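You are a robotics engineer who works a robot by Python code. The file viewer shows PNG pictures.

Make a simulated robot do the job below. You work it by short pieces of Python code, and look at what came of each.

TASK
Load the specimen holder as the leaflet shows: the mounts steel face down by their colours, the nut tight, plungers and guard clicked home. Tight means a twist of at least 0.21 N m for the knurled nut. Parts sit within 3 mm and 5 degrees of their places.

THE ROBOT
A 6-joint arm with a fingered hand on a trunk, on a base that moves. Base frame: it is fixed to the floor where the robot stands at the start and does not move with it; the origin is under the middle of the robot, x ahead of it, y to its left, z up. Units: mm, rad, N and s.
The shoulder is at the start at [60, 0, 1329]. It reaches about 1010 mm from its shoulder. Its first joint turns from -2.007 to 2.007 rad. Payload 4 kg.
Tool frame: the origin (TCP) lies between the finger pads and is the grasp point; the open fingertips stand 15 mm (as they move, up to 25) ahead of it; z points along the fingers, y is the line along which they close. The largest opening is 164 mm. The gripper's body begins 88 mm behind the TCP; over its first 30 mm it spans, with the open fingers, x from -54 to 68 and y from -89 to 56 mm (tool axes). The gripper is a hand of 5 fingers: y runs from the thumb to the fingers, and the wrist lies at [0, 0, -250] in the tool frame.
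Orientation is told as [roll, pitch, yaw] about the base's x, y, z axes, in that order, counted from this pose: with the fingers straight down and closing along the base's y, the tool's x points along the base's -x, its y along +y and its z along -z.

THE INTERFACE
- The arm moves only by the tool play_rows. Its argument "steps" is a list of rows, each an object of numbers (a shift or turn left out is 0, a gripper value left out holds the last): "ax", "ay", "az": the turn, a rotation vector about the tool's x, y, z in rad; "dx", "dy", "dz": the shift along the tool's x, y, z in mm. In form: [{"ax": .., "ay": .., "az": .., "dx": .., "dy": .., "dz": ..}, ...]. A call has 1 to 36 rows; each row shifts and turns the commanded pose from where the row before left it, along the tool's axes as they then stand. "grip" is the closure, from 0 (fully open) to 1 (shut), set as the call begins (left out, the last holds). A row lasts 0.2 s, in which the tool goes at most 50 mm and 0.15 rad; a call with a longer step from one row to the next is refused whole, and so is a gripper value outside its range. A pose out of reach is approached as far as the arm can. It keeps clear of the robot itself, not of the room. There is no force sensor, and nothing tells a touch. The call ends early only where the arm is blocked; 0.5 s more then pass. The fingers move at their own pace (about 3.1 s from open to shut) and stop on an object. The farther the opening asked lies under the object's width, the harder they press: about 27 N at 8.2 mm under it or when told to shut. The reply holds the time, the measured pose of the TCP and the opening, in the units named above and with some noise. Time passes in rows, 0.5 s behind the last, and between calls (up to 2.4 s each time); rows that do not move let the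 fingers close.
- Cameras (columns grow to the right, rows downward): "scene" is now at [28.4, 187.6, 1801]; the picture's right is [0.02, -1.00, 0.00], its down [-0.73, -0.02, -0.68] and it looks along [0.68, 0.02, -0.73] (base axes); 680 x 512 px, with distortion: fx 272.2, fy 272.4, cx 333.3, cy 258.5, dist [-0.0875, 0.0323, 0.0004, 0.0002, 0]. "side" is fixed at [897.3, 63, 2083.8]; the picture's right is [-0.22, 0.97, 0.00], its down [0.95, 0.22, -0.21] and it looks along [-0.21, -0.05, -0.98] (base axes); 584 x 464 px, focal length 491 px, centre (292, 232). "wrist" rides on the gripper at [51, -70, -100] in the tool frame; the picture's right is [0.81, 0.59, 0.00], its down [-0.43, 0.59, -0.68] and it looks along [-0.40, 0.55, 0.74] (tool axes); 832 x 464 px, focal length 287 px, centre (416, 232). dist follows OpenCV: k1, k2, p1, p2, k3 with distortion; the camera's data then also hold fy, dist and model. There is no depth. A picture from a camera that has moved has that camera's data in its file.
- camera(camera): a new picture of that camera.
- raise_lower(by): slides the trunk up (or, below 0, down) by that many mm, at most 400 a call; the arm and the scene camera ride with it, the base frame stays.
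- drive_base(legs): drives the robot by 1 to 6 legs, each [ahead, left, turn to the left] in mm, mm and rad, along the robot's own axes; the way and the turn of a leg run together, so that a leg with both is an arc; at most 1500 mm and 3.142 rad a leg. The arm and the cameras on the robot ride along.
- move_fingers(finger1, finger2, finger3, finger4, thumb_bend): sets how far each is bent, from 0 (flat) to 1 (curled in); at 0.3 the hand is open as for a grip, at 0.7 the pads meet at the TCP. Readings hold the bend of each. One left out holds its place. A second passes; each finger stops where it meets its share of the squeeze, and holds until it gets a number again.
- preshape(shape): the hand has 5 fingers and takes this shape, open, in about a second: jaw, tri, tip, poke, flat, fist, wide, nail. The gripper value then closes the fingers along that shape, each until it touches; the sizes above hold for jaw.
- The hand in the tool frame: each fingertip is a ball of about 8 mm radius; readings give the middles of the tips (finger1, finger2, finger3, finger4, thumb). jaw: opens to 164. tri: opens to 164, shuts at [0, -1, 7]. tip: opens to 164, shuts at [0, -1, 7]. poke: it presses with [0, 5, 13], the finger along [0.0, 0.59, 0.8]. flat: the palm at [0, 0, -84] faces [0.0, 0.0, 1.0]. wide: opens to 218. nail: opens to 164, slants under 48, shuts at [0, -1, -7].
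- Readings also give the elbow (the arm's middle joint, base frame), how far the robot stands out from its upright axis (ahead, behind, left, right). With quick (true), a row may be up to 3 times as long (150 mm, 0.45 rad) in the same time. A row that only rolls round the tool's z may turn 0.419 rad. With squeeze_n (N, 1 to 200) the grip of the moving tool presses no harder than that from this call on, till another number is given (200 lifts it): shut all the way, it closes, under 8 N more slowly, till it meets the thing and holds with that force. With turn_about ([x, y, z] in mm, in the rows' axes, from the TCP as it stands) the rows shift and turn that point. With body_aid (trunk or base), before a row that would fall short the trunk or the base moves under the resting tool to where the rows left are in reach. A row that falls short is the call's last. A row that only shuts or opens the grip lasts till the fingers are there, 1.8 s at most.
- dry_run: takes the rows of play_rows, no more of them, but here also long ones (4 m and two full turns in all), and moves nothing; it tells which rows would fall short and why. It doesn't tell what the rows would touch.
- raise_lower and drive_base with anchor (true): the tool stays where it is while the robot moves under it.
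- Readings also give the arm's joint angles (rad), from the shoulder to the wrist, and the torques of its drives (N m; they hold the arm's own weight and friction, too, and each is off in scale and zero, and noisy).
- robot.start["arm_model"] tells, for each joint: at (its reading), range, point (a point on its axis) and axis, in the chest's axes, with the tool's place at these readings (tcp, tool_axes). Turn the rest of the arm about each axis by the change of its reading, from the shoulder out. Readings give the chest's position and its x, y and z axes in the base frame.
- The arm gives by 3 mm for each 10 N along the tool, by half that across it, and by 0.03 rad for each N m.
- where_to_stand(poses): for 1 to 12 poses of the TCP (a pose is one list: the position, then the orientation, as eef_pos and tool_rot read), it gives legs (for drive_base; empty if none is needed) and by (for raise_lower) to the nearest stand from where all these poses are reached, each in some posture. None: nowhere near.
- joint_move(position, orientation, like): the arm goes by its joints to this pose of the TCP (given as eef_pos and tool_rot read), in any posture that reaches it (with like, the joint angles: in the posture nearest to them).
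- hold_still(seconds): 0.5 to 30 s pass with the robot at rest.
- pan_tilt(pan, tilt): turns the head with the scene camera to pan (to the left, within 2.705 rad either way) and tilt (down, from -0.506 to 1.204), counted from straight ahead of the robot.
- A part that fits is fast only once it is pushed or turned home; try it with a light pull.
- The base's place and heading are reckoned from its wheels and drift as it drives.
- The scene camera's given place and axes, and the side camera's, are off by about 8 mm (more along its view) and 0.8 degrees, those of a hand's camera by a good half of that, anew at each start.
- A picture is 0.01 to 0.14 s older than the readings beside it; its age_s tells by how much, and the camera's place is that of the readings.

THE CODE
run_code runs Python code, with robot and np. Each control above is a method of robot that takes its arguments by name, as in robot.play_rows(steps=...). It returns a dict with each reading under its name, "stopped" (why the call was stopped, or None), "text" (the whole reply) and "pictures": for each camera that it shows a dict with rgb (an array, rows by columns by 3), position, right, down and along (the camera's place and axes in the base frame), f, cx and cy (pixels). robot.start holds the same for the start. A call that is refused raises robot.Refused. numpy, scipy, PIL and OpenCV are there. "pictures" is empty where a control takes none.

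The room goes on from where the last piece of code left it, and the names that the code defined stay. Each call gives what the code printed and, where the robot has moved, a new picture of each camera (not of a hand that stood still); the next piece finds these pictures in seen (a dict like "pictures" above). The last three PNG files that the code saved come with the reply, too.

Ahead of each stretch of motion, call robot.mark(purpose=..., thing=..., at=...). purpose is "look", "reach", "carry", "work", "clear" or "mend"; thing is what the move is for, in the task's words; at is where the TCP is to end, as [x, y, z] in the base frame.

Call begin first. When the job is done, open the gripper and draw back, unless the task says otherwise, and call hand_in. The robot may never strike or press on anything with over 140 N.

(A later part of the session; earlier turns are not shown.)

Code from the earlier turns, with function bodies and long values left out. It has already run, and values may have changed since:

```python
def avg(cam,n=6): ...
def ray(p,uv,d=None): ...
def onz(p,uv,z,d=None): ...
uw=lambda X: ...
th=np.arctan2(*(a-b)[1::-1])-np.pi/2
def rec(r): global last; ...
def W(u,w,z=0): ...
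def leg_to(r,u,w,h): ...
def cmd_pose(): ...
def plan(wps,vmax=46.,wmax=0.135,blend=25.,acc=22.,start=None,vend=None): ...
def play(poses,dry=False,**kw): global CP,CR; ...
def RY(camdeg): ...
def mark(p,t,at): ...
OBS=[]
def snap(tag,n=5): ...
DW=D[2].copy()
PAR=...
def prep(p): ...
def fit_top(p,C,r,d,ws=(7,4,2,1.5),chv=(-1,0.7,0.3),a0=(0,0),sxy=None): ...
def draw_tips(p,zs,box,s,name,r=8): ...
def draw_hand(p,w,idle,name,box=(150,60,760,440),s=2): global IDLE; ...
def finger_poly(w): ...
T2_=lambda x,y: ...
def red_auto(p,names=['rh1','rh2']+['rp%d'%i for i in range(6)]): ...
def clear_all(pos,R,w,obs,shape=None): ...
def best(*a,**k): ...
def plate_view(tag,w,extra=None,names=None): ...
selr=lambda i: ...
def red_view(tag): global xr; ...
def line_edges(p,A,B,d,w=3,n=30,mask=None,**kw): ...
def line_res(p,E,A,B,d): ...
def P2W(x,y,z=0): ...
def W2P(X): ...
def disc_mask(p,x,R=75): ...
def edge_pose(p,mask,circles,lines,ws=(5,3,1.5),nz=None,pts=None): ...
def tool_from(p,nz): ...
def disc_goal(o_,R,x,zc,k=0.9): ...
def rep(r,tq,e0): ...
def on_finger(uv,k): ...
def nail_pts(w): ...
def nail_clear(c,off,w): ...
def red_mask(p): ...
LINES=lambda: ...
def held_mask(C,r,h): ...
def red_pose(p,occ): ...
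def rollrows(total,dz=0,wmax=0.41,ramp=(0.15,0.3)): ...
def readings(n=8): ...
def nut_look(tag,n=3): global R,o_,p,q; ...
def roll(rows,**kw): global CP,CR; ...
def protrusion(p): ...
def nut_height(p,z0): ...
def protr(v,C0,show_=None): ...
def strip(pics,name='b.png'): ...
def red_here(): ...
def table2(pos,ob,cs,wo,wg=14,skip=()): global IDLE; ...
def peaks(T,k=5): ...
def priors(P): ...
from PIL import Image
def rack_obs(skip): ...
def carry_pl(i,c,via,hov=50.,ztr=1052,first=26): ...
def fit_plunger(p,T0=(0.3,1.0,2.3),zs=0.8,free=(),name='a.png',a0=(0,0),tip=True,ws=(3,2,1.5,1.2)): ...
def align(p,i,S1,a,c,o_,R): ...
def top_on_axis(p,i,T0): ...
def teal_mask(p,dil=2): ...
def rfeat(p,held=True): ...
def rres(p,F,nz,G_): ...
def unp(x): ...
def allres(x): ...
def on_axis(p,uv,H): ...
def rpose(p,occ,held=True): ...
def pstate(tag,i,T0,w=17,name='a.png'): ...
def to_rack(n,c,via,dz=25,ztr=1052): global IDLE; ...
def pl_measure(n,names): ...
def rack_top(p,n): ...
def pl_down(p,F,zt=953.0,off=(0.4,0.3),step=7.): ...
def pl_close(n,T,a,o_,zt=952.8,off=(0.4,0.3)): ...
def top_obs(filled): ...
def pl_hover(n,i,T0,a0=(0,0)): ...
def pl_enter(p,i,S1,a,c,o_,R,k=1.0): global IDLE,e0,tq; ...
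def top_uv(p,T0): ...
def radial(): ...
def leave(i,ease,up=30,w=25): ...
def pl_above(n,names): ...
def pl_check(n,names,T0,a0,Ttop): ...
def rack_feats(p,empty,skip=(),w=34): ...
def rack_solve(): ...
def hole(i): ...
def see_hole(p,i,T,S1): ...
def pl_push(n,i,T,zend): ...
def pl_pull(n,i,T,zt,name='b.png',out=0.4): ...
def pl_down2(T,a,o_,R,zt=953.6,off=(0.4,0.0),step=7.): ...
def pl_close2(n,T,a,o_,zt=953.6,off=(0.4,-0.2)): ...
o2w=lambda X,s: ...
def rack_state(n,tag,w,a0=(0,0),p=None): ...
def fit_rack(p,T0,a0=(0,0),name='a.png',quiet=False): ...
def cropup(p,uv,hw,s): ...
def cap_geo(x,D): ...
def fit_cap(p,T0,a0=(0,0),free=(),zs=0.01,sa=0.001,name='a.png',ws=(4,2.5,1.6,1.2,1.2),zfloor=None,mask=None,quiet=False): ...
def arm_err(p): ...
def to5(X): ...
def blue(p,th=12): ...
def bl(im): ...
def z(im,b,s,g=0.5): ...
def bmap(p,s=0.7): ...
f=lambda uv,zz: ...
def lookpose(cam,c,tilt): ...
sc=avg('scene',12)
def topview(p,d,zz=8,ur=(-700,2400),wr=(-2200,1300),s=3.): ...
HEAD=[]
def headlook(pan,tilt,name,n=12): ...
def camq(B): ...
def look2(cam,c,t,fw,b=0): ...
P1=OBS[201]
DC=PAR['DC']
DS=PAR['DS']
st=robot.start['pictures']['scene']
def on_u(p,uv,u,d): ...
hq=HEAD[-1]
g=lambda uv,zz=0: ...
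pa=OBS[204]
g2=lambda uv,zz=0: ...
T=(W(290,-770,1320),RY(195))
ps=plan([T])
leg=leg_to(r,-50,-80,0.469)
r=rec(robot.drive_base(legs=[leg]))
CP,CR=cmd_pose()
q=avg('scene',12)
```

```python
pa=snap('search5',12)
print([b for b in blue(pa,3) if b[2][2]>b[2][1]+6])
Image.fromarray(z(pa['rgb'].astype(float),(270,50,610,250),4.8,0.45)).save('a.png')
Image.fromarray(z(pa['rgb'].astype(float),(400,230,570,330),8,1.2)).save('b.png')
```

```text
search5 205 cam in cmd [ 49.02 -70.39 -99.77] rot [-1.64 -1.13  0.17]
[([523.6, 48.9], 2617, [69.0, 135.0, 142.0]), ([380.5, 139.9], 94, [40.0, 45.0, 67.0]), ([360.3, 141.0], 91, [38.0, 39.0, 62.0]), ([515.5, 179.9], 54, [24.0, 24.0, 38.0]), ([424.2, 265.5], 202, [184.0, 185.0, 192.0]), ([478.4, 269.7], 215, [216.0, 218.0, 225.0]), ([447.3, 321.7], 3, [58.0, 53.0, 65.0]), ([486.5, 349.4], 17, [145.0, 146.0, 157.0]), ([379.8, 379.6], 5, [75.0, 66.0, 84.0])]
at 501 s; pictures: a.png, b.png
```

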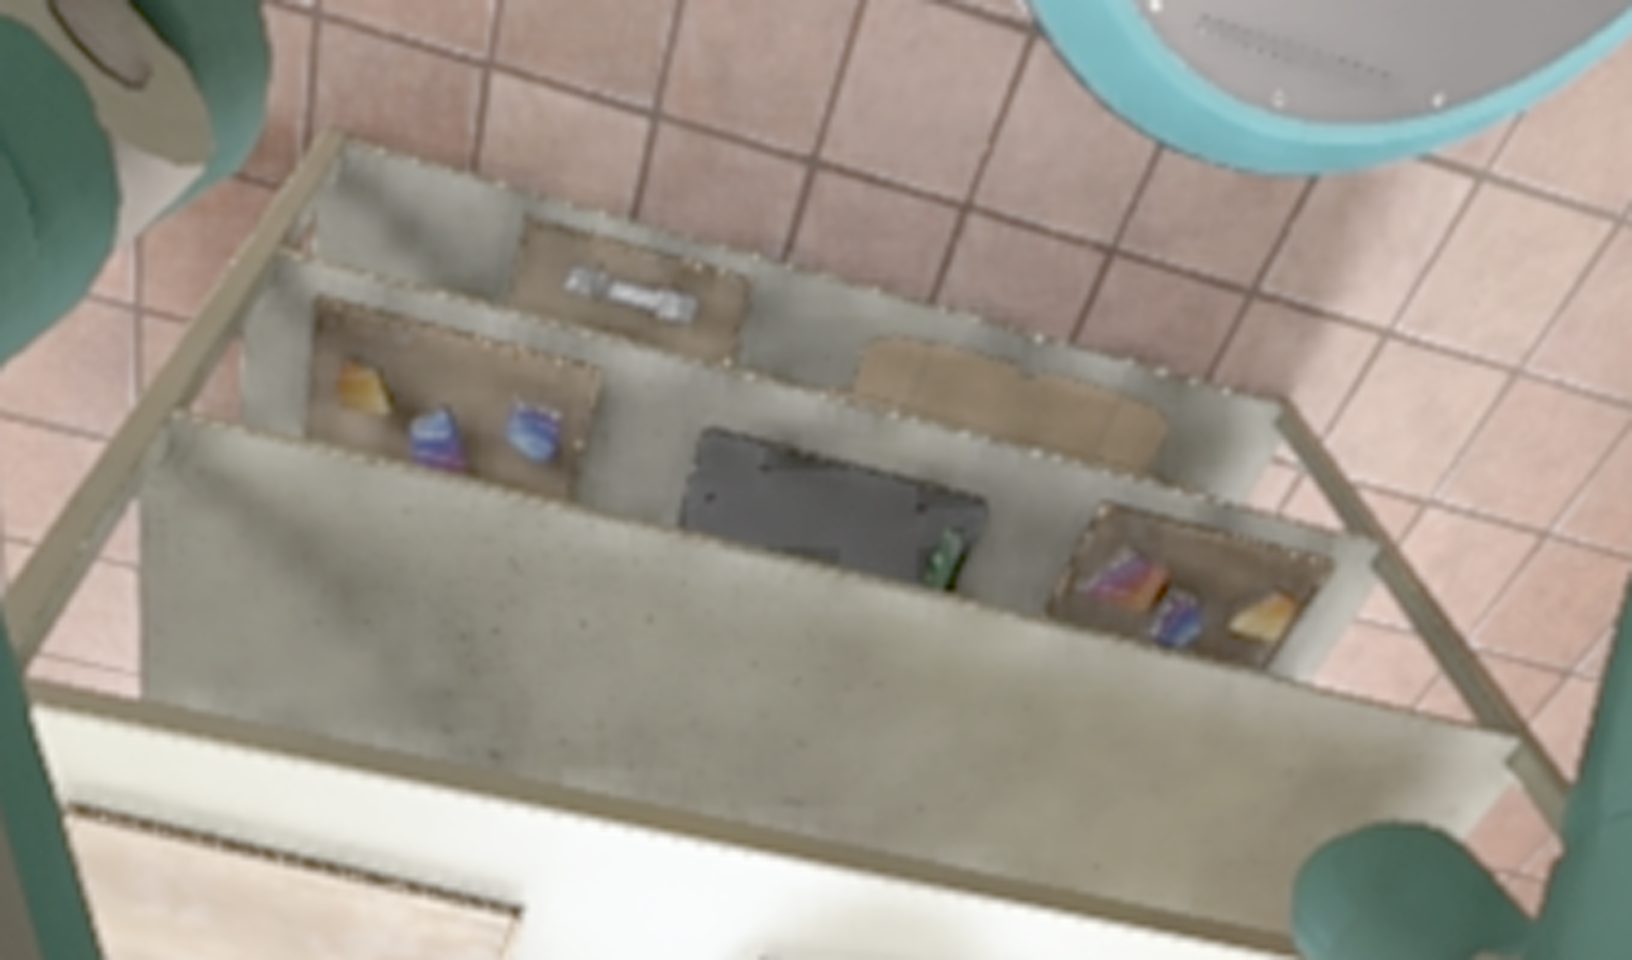

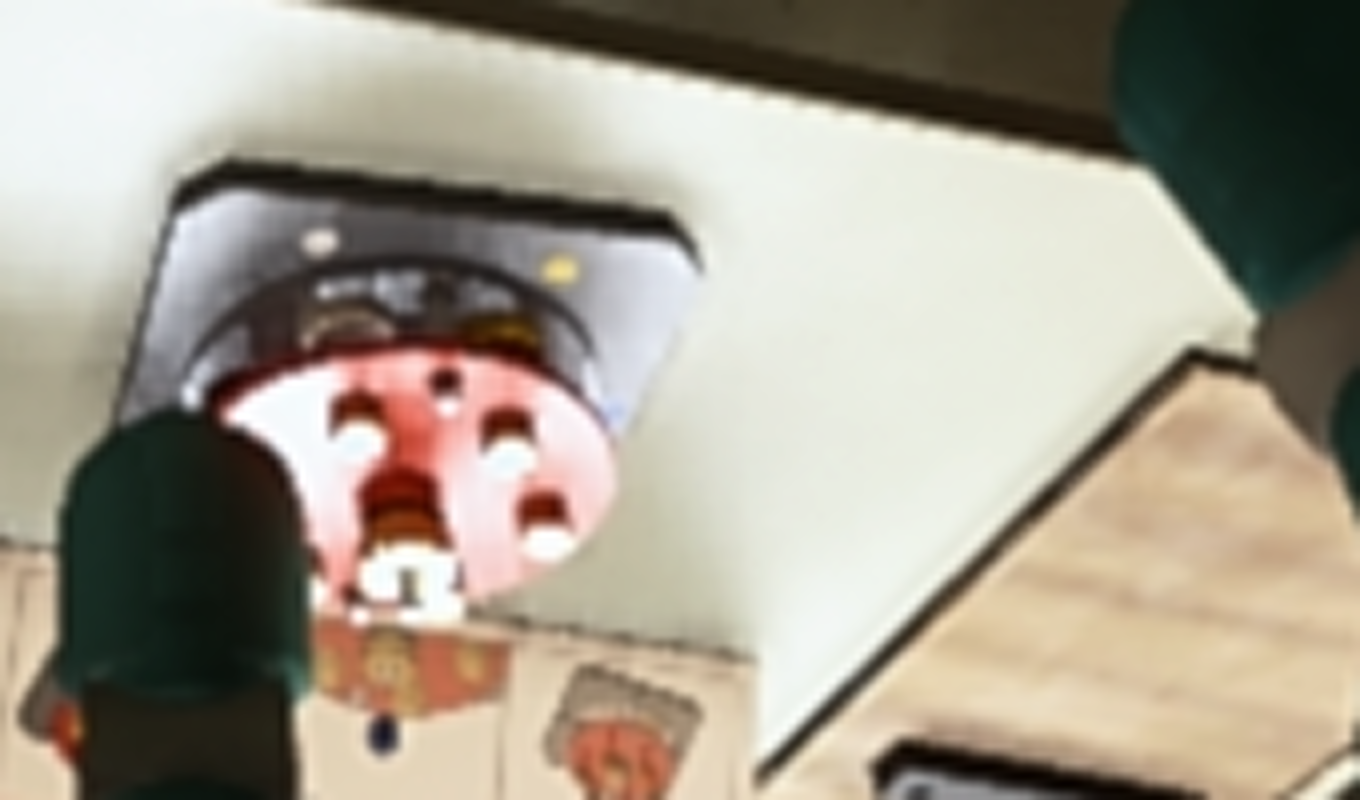

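```python
mark('mend','guard',CP-[0,0,960])
def low(by,tag,name):
    global CP,CR
    r=rec(robot.raise_lower(by=by));CP,CR=cmd_pose();p=snap(tag,10)
    print(uw(CP),[b for b in blue(p,5) if b[2][2]>b[2][1]+10])
    Image.fromarray(z(p['rgb'].astype(float),(250,60,620,410),4,0.5)).save(name);return p
p1_=low(-400,'search6','a.png');p2_=low(-290,'search7','b.png');p3_=low(-270,'search8','c.png')
```

```text
search6 206 cam in cmd [  49.42  -69.45 -101.97] rot [-1.12 -1.68  0.5 ]
[ 101.01 -549.89  920.37] [([368.2, 200.2], 125, [39.0, 44.0, 65.0]), ([341.7, 203.0], 92, [24.0, 22.0, 39.0]), ([341.2, 227.6], 58, [36.0, 31.0, 52.0]), ([361.6, 241.0], 21, [69.0, 73.0, 84.0])]
search7 207 cam in cmd [  48.7   -68.99 -101.17] rot [-1.32 -2.34 -0.56]
[ 101.01 -549.89  630.37] [([351.9, 280.1], 179, [45.0, 52.0, 75.0]), ([315.4, 281.6], 147, [27.0, 29.0, 47.0]), ([348.9, 303.0], 119, [57.0, 67.0, 78.0]), ([318.9, 306.3], 43, [41.0, 34.0, 54.0]), ([345.0, 321.5], 68, [53.0, 55.0, 76.0]), ([315.9, 322.5], 8, [69.0, 62.0, 79.0]), ([541.0, 352.5], 81, [47.0, 50.0, 68.0])]
search8 208 cam in cmd [  49.93  -69.46 -101.87] rot [-2.8  -3.65  0.58]
[ 101.01 -549.89  360.37] []
at 514 s; pictures: scene, wrist, side, a.png, b.png, c.png
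```

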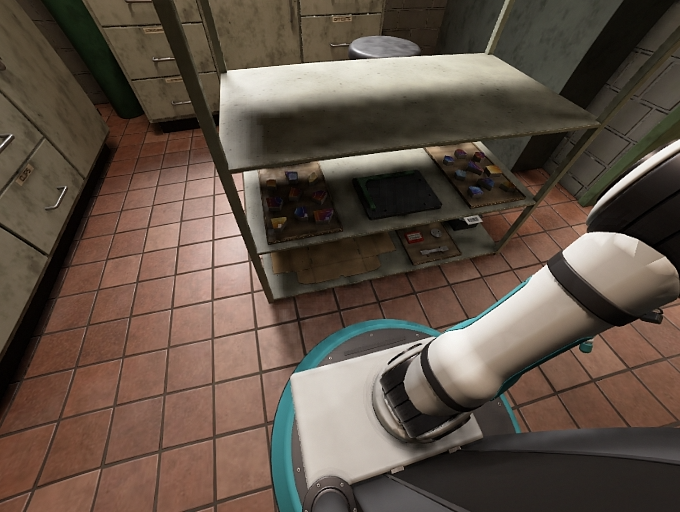

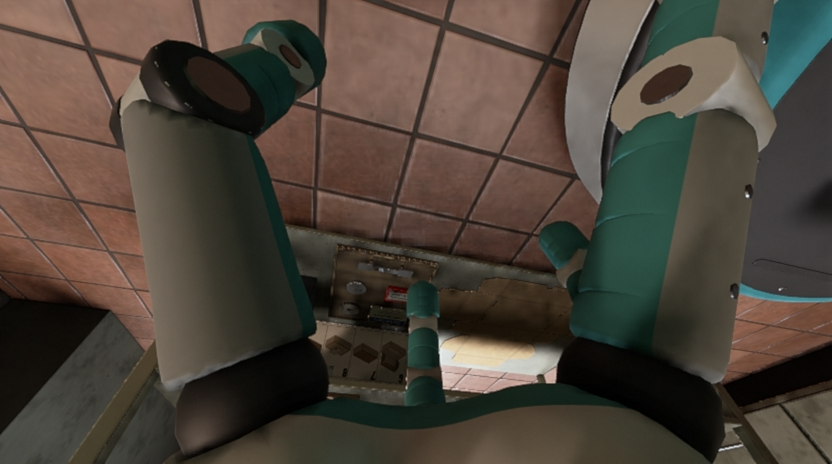

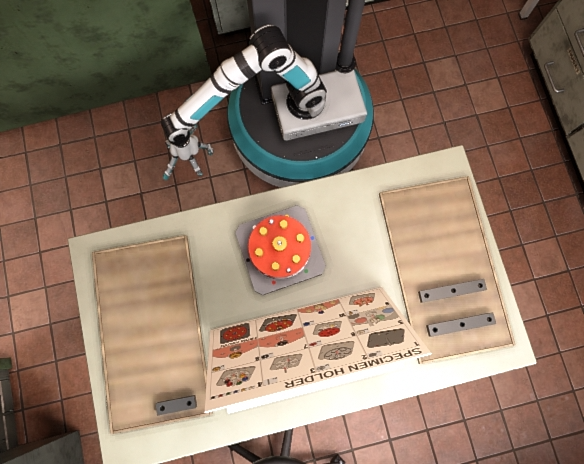

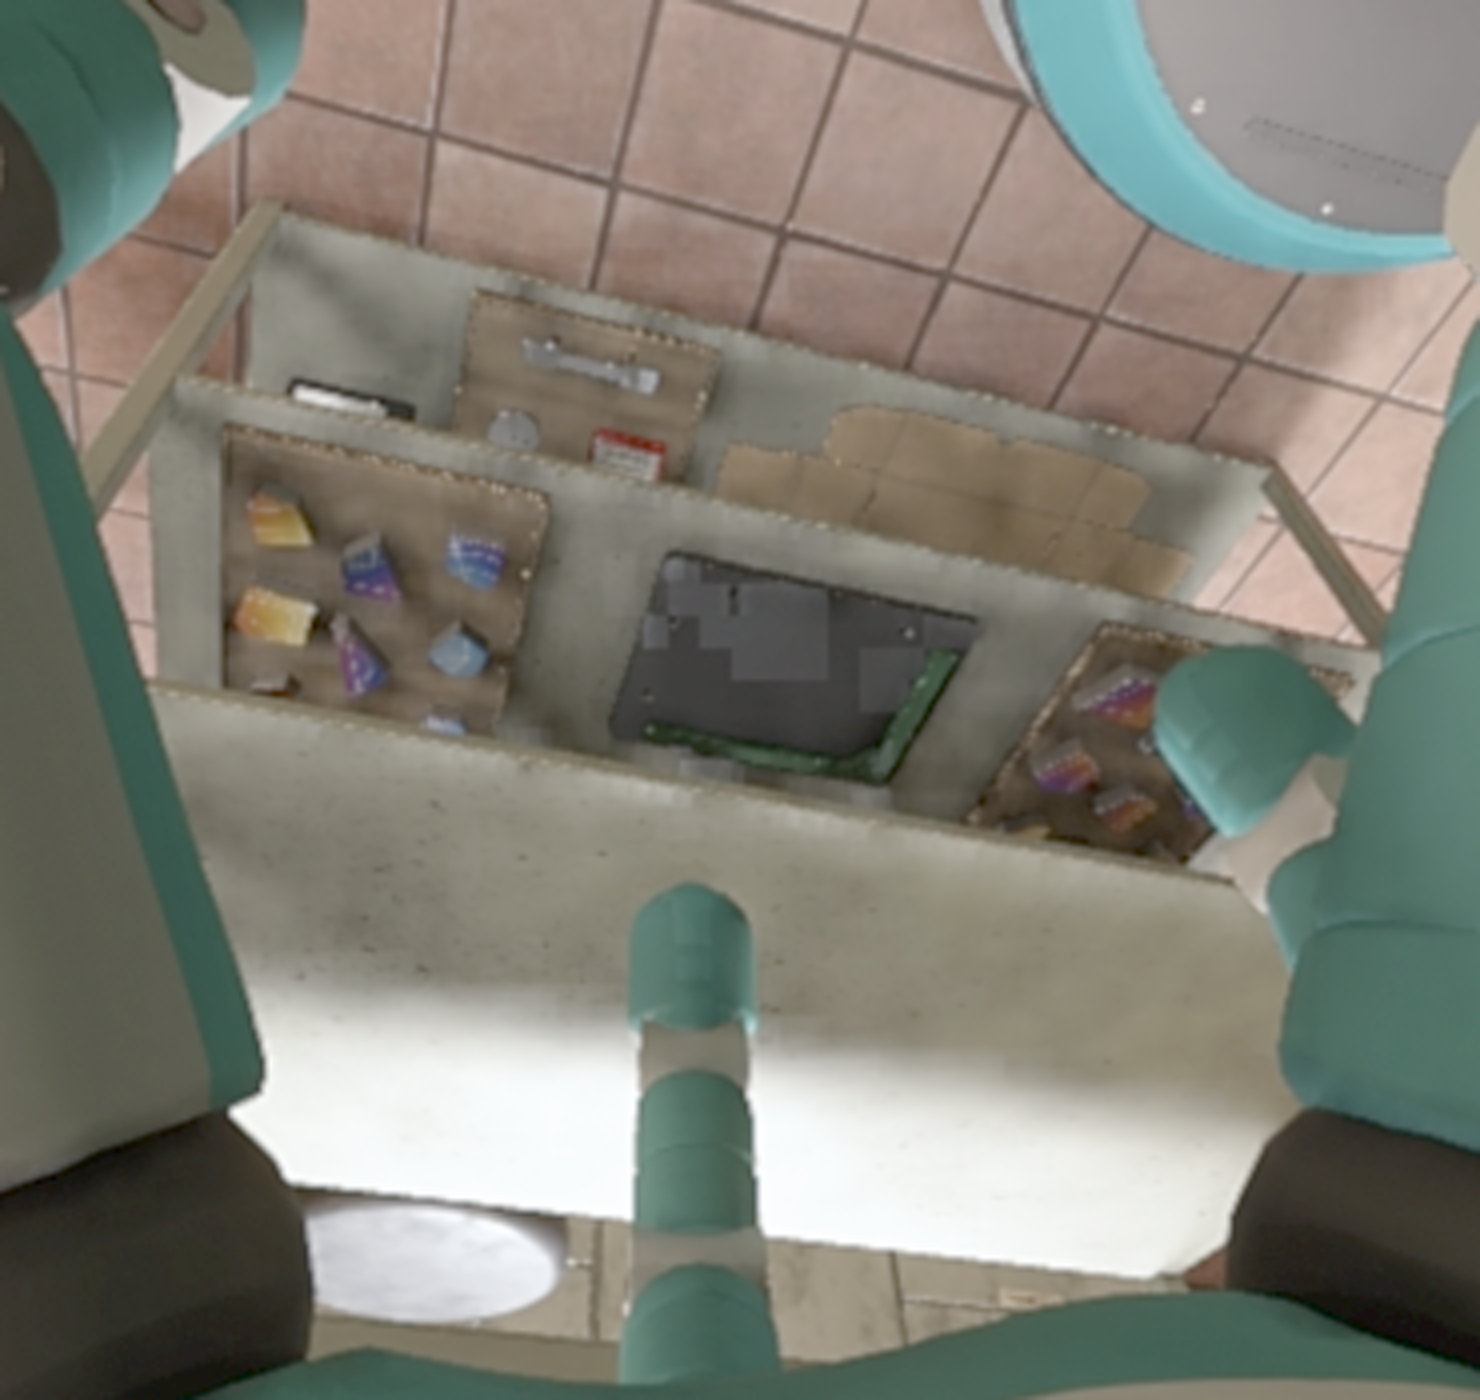

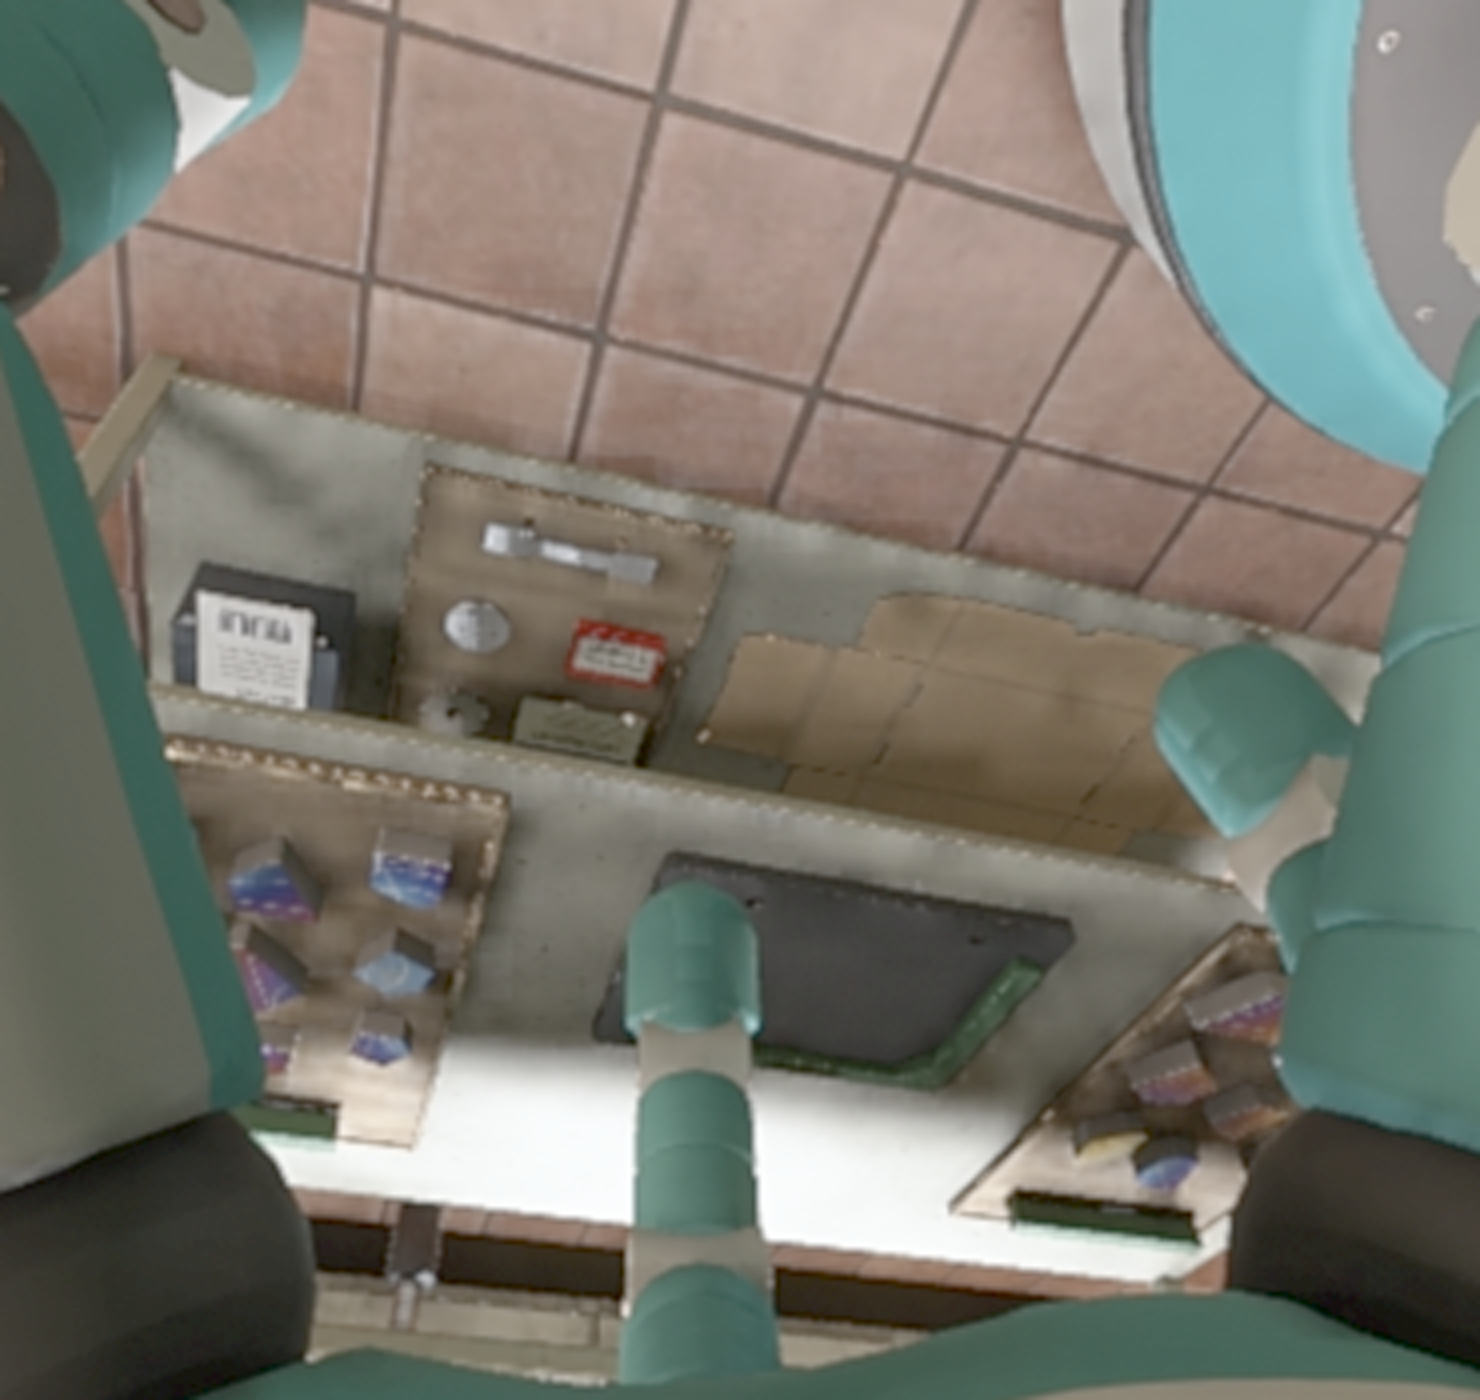

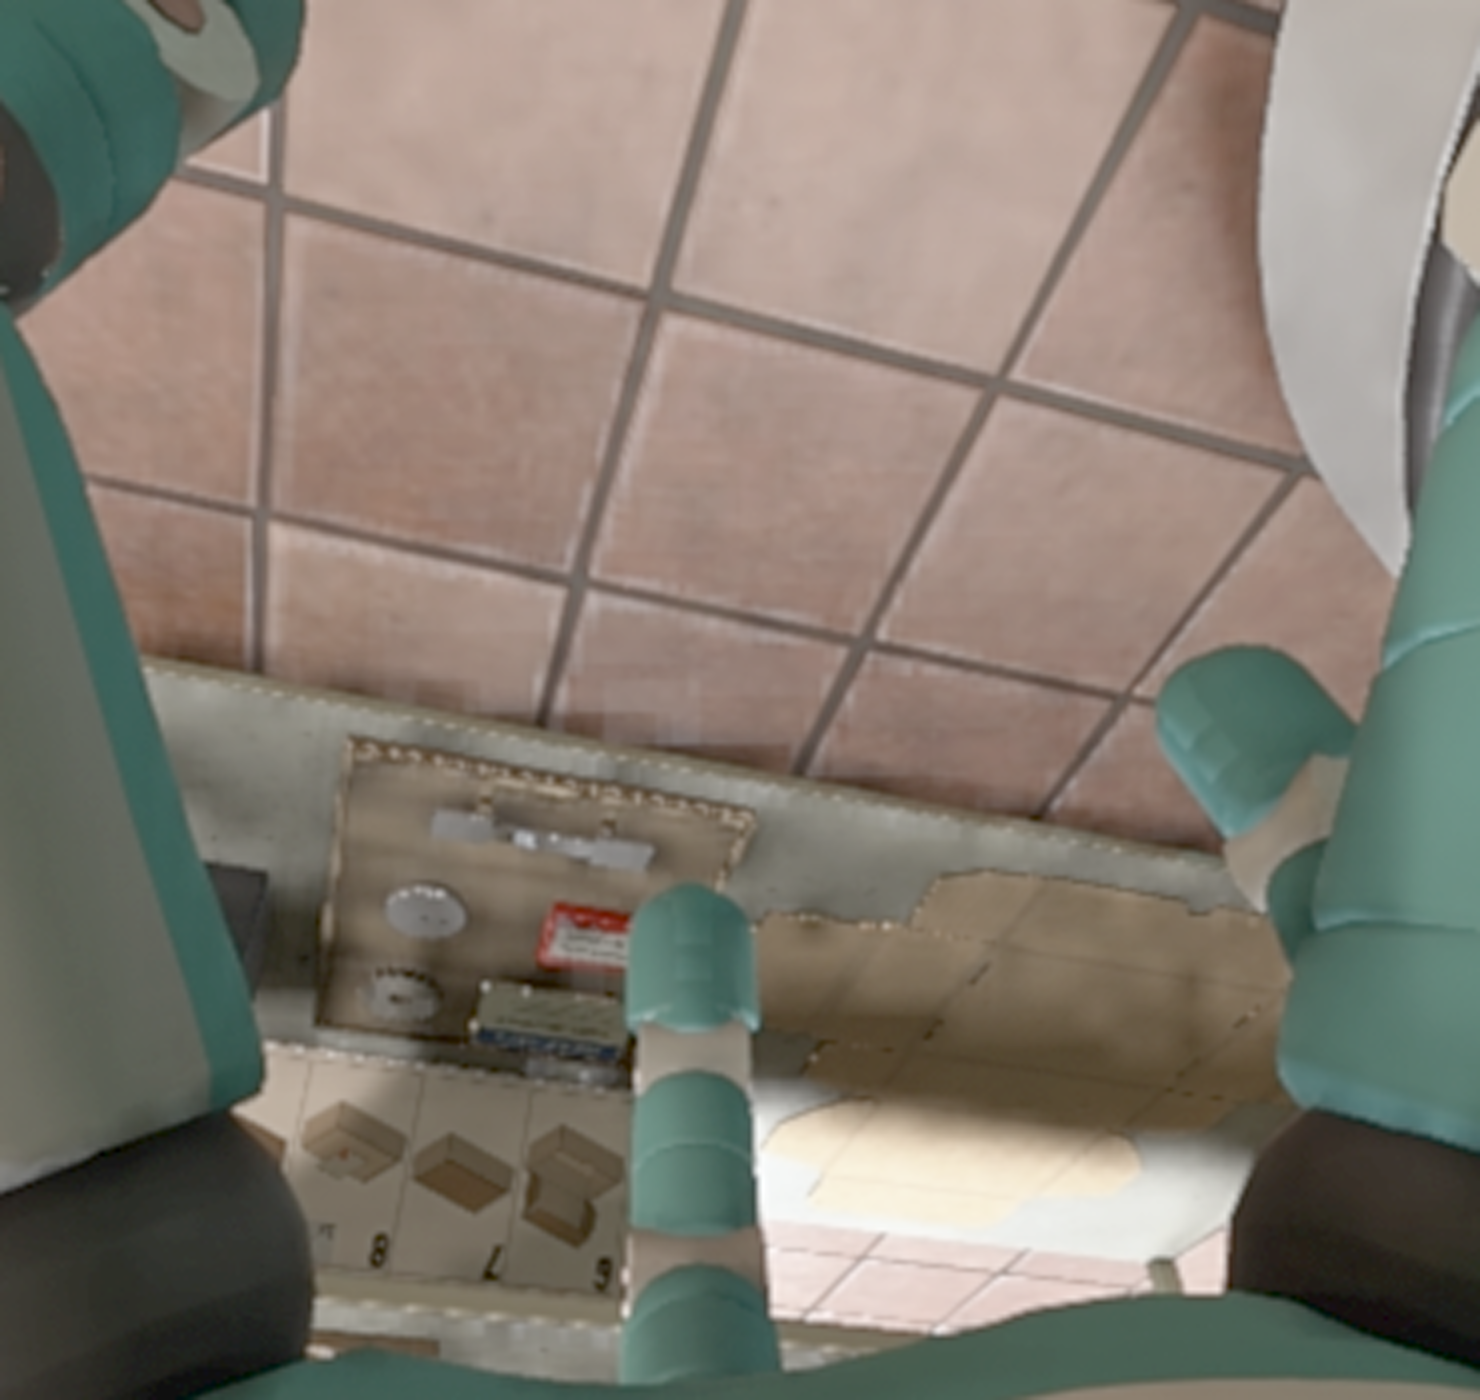

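```python
q=avg('scene',16);HEAD.append(q)
print([b for b in blue(q,2) if b[2][2]>b[2][1]+4])
Image.fromarray(z(q['rgb'].astype(float),(0,60,340,400),4.4,0.45)).save('a.png')
Image.fromarray(z(q['rgb'].astype(float),(230,120,620,330),4,0.45)).save('b.png')
for i in (207,208):
    o=OBS[i];print(uw(o['position']))
o7,o8=OBS[207],OBS[208]
def tri2(ps_,uvs,ds):
    A=np.zeros((3,3));b=np.zeros(3)
    for p_,uv,d_ in zip(ps_,uvs,ds):
        c,v=ray(p_,np.array(uv,float),d_);v=v/np.linalg.norm(v);M=np.eye(3)-np.outer(v,v);A+=M;b+=M@c
    return np.linalg.solve(A,b)
cv=lambda a:np.array(a)/4+[250,60]
print('tray corner',uw(tri2([OBS[206],o7,o8],[cv((475,290)),cv((428,466)),cv((350,737))],[DW]*3)))
print('leg foot',uw(onz(o7,cv((160,354)),0,DW)),uw(onz(OBS[206],cv((265,200)),0,DW)))
for o,a in ((OBS[206],(700,323)),(o7,(700,497)),(o8,(700,757))): print([uw(onz(o,cv(a),zz,DW)).round() for zz in (0,30,60)])
```

```text
[([448.3, 158.7], 35, [40.0, 42.0, 59.0]), ([471.2, 164.9], 27, [37.0, 30.0, 47.0]), ([458.7, 173.3], 28, [51.0, 58.0, 63.0]), ([291.5, 175.4], 52, [51.0, 49.0, 58.0]), ([489.3, 182.0], 50, [28.0, 29.0, 41.0]), ([475.0, 189.4], 84, [44.0, 48.0, 65.0]), ([278.8, 199.9], 21, [11.0, 9.0, 18.0]), ([300.2, 211.2], 85, [17.0, 17.0, 29.0]), ([328.0, 216.2], 4, [38.0, 28.0, 41.0]), ([482.0, 312.2], 183, [109.0, 181.0, 186.0])]
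[  19.6  -572.54  731.5 ]
[  18.35 -572.13  462.2 ]
tray corner [ 489.41 -626.57   32.57]
leg foot [ 468.95 -816.06    0.  ] [ 470.02 -817.94    0.  ]
[array([ 483., -420.,    0.]), array([ 470., -425.,   30.]), array([ 456., -429.,   60.])]
[array([ 487., -426.,    0.]), array([ 468., -432.,   30.]), array([ 449., -438.,   60.])]
[array([ 490., -432.,    0.]), array([ 459., -441.,   30.]), array([ 429., -450.,   60.])]
at 514 s; pictures: a.png, b.png
```

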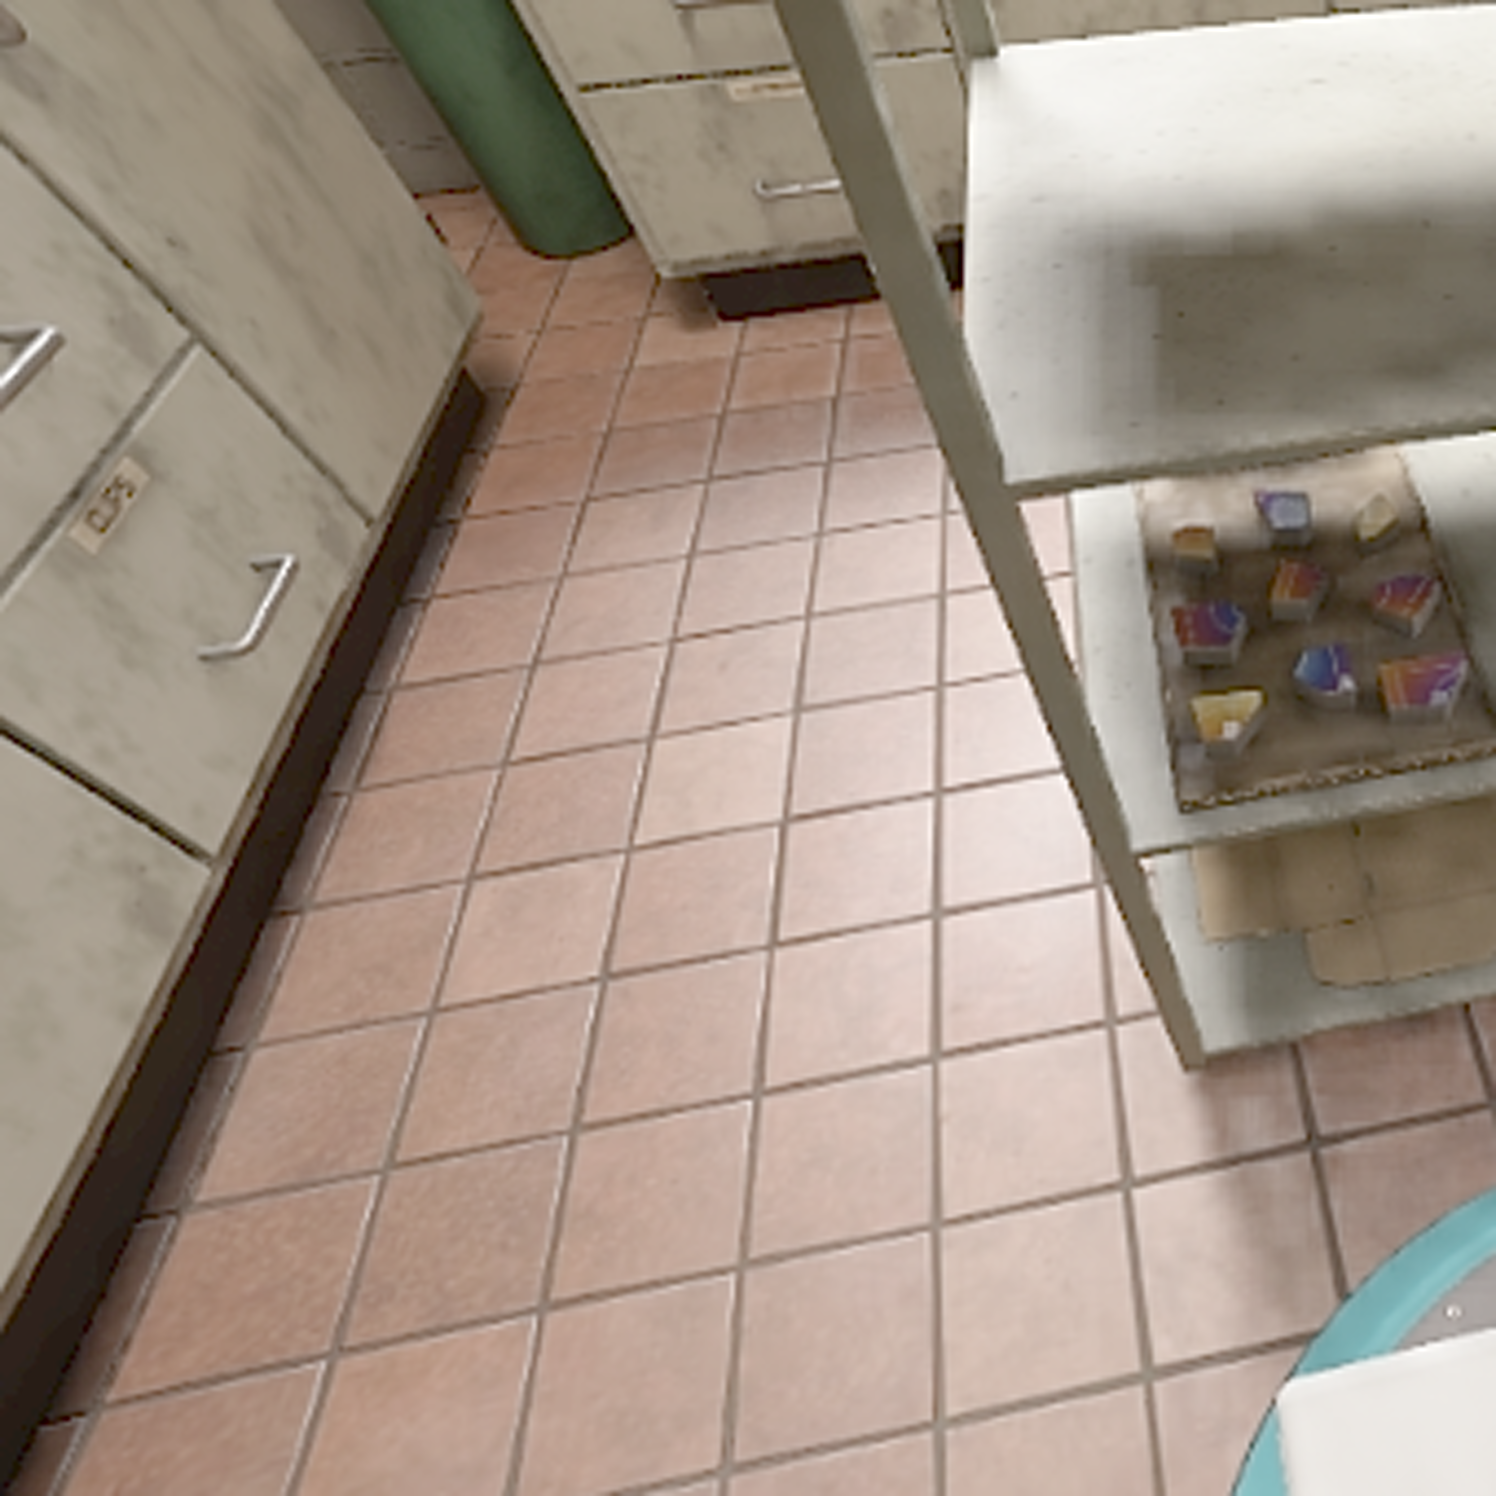

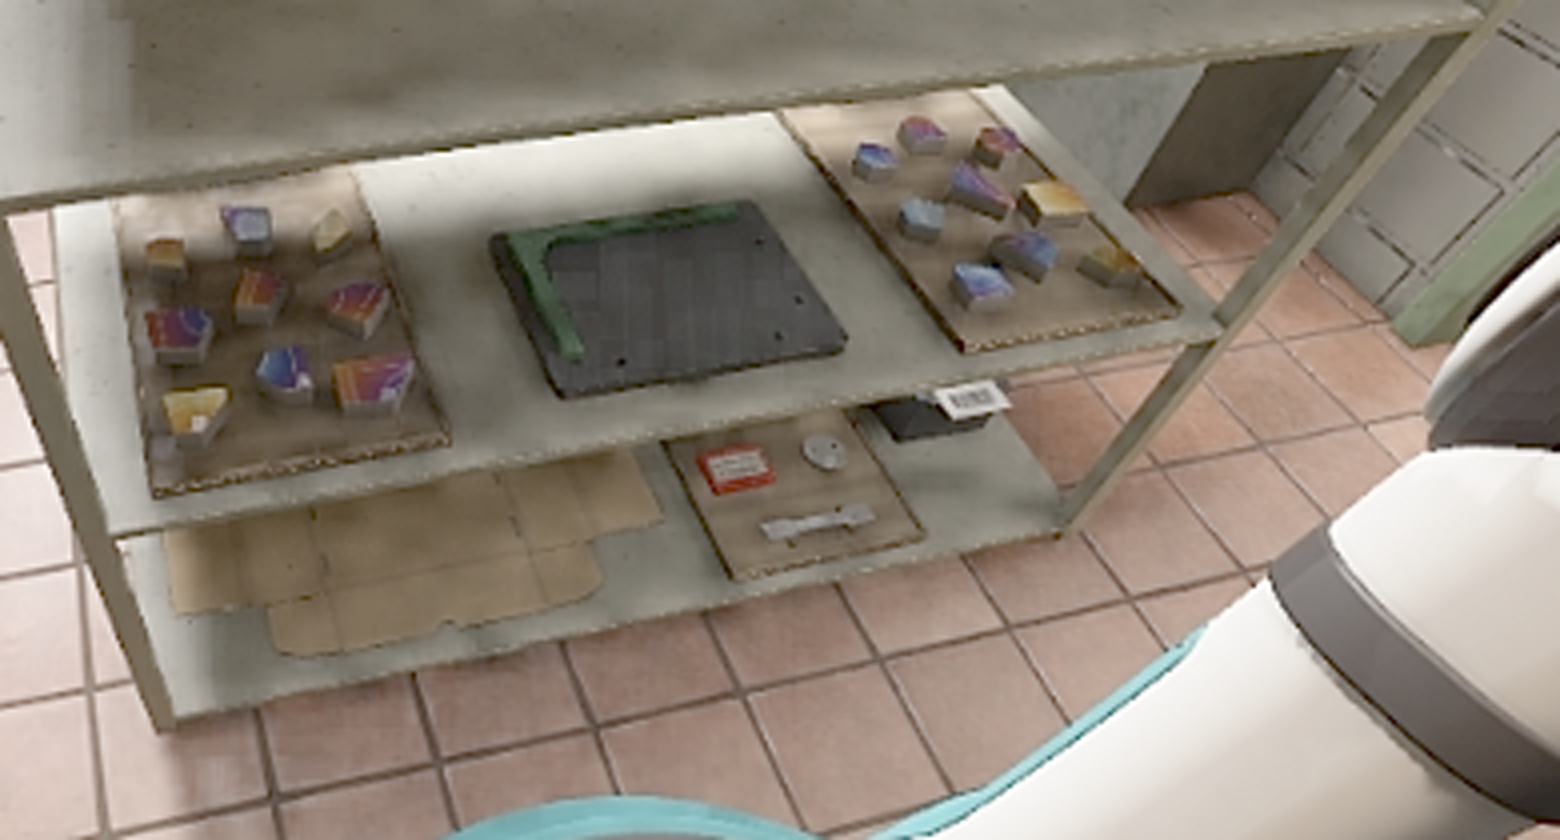

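```python
hq=HEAD[2];g=lambda uv,zz=0:uw(onz(hq,np.array(uv)/2.2,zz,DC)).round()
print('left top edge',g((768,448),900),g((1185,560),900),g((1490,640),900),'door foot',g((762,585),100),g((1340,765),100))
g=lambda uv,zz=0:uw(onz(q,np.array(uv)/4.4+[0,60],zz,DC)).round()
print('plinth',g((485,405)),g((10,1480)),'door bottom',g((480,315),100),g((10,1310),100),'back',g((665,278),100),g((720,320)),'leg',g((1195,1068)))
g=lambda uv,zz=0:uw(onz(sc,np.array(uv),zz,DC)).round()
print('back counter top',g((202,171),900),g((426,175),900),'left top',g((176,170),900),g((0,380),900))
print(last['stands out'],last['elbow'])
```

```text
left top edge [-173.  907.  900.] [751. 906. 900.] [1319.  904.  900.] door foot [-182. 1029.  100.] [1735.  995.  100.]
plinth [1758. 1059.    0.] [ 354. 1069.    0.] door bottom [1811. 1017.  100.] [ 436. 1018.  100.] back [1846.  775.  100.] [1906.  751.    0.] leg [478. 186.   0.]
back counter top [1659.  709.  900.] [1658. -657.  900.] left top [1672.  882.  900.] [420. 882. 900.]
[308.0, 333.0, 308.0, 582.0] [124.5, -171.2, 819.2]
at 514 s; pictures: none, as the robot has not moved
```

```python
mark('mend','guard',W(880,410,1160))
r=rec(robot.raise_lower(by=400));r=rec(robot.raise_lower(by=400));print(r['eef_pos'],r['chest position'])
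def legs_via(r,wps):
    out=[];s={'robot x, y, heading':list(r['robot x, y, heading'])}
    for u,w,h in wps:
        out.append(leg_to(s,u,w,h));s={'robot x, y, heading':[*W(u,w)[:2],h]}
    return out
lg=legs_via(r,[(120,560,th),(950,590,th),(1380,540,th-np.pi/2)]);print(th,lg)
r=rec(robot.drive_base(legs=lg[:2]));print(r['stopped'],uw(np.r_[r['robot x, y, heading'][:2],0]),r['robot x, y, heading'])
CP,CR=cmd_pose()
```

```text
[338.6, -443.5, 1160.2] [-10.1, -97.2, 1283.9]
0.46886220944988377 [[172.50196439215725, 639.7575362282842, 0.001862209449883745], [830.0, 30.00000000000001, 0.0], [376.99111843077515, 298.45130209103047, -1.5707963267948966]]
None [965.54 590.97   0.  ] [594.3, 963.5, 0.486]
at 533 s; pictures: scene, wrist, side
```

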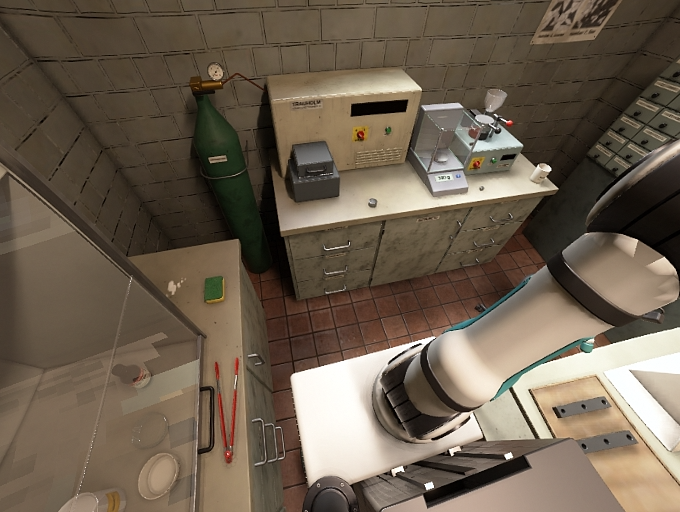

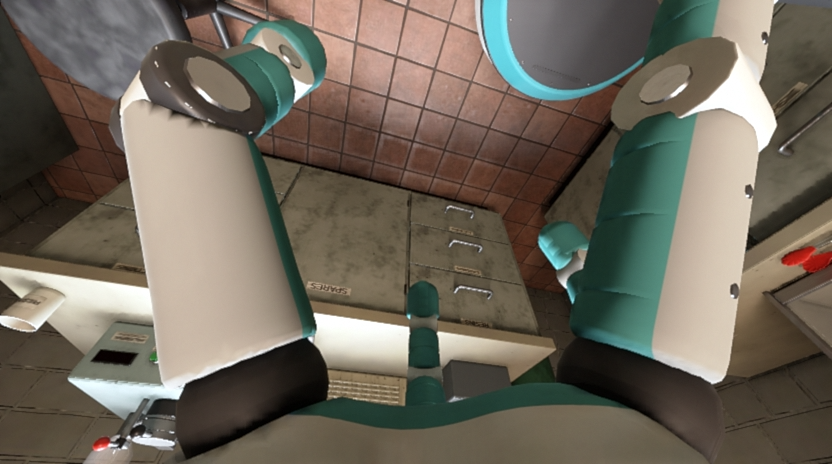

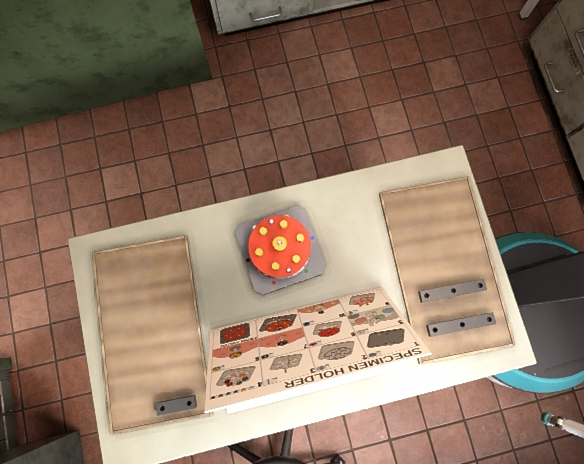

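```python
pa=snap('search9',8);print([b for b in blue(pa,5) if b[2][2]>b[2][1]+10])
lg=legs_via(last,[(1270,530,th),(1400,400,th-np.pi/2)]);print(lg)
r=rec(robot.drive_base(legs=lg));print(r['stopped'],uw(np.r_[r['robot x, y, heading'][:2],0]),r['robot x, y, heading'])
CP,CR=cmd_pose()
q=avg('scene',16);HEAD.append(q);pa=snap('search10',8)
print([b for b in blue(q,2) if b[2][2]>b[2][1]+4]);print([b for b in blue(pa,5) if b[2][2]>b[2][1]+10])
Image.fromarray(z(q['rgb'].astype(float),(130,90,490,400),4.2,0.5)).save('a.png')
```

```text
search9 209 cam in cmd [  50.56  -71.01 -100.13] rot [-3.09 -2.79  0.26]
[([517.2, 56.2], 3073, [104.0, 194.0, 206.0])]
[[303.9268731737443, -63.58206062690818, -0.017137790550116216], [204.2035224833366, -1.0062500616754904e-13, -1.5707963267948966]]
None [1395.37  394.55    0.  ] [1066.5, 982.5, -1.076]
search10 210 cam in cmd [  51.2   -68.68 -100.87] rot [-2.02 -2.86 -0.48]
[([487.8, 8.6], 102, [46.0, 54.0, 64.0]), ([475.1, 115.6], 1347, [39.0, 56.0, 63.0]), ([660.0, 181.7], 1145, [151.0, 152.0, 157.0]), ([505.7, 212.2], 26, [76.0, 76.0, 98.0]), ([508.6, 216.9], 11, [102.0, 102.0, 114.0]), ([58.0, 300.0], 1011, [171.0, 169.0, 175.0]), ([488.3, 308.8], 359, [119.0, 185.0, 191.0]), ([52.6, 297.2], 8, [158.0, 156.0, 161.0]), ([193.0, 302.3], 82, [133.0, 142.0, 167.0]), ([542.7, 359.3], 283, [78.0, 131.0, 136.0]), ([399.1, 374.1], 114, [167.0, 167.0, 172.0]), ([430.6, 420.0], 252, [168.0, 169.0, 174.0]), ([447.0, 432.3], 3, [172.0, 171.0, 176.0]), ([310.9, 501.6], 261, [153.0, 153.0, 158.0])]
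[([773.7, 315.5], 2235, [214.0, 219.0, 230.0]), ([102.7, 353.0], 3421, [59.0, 85.0, 96.0])]
at 540 s; pictures: scene, wrist, side, a.png
```

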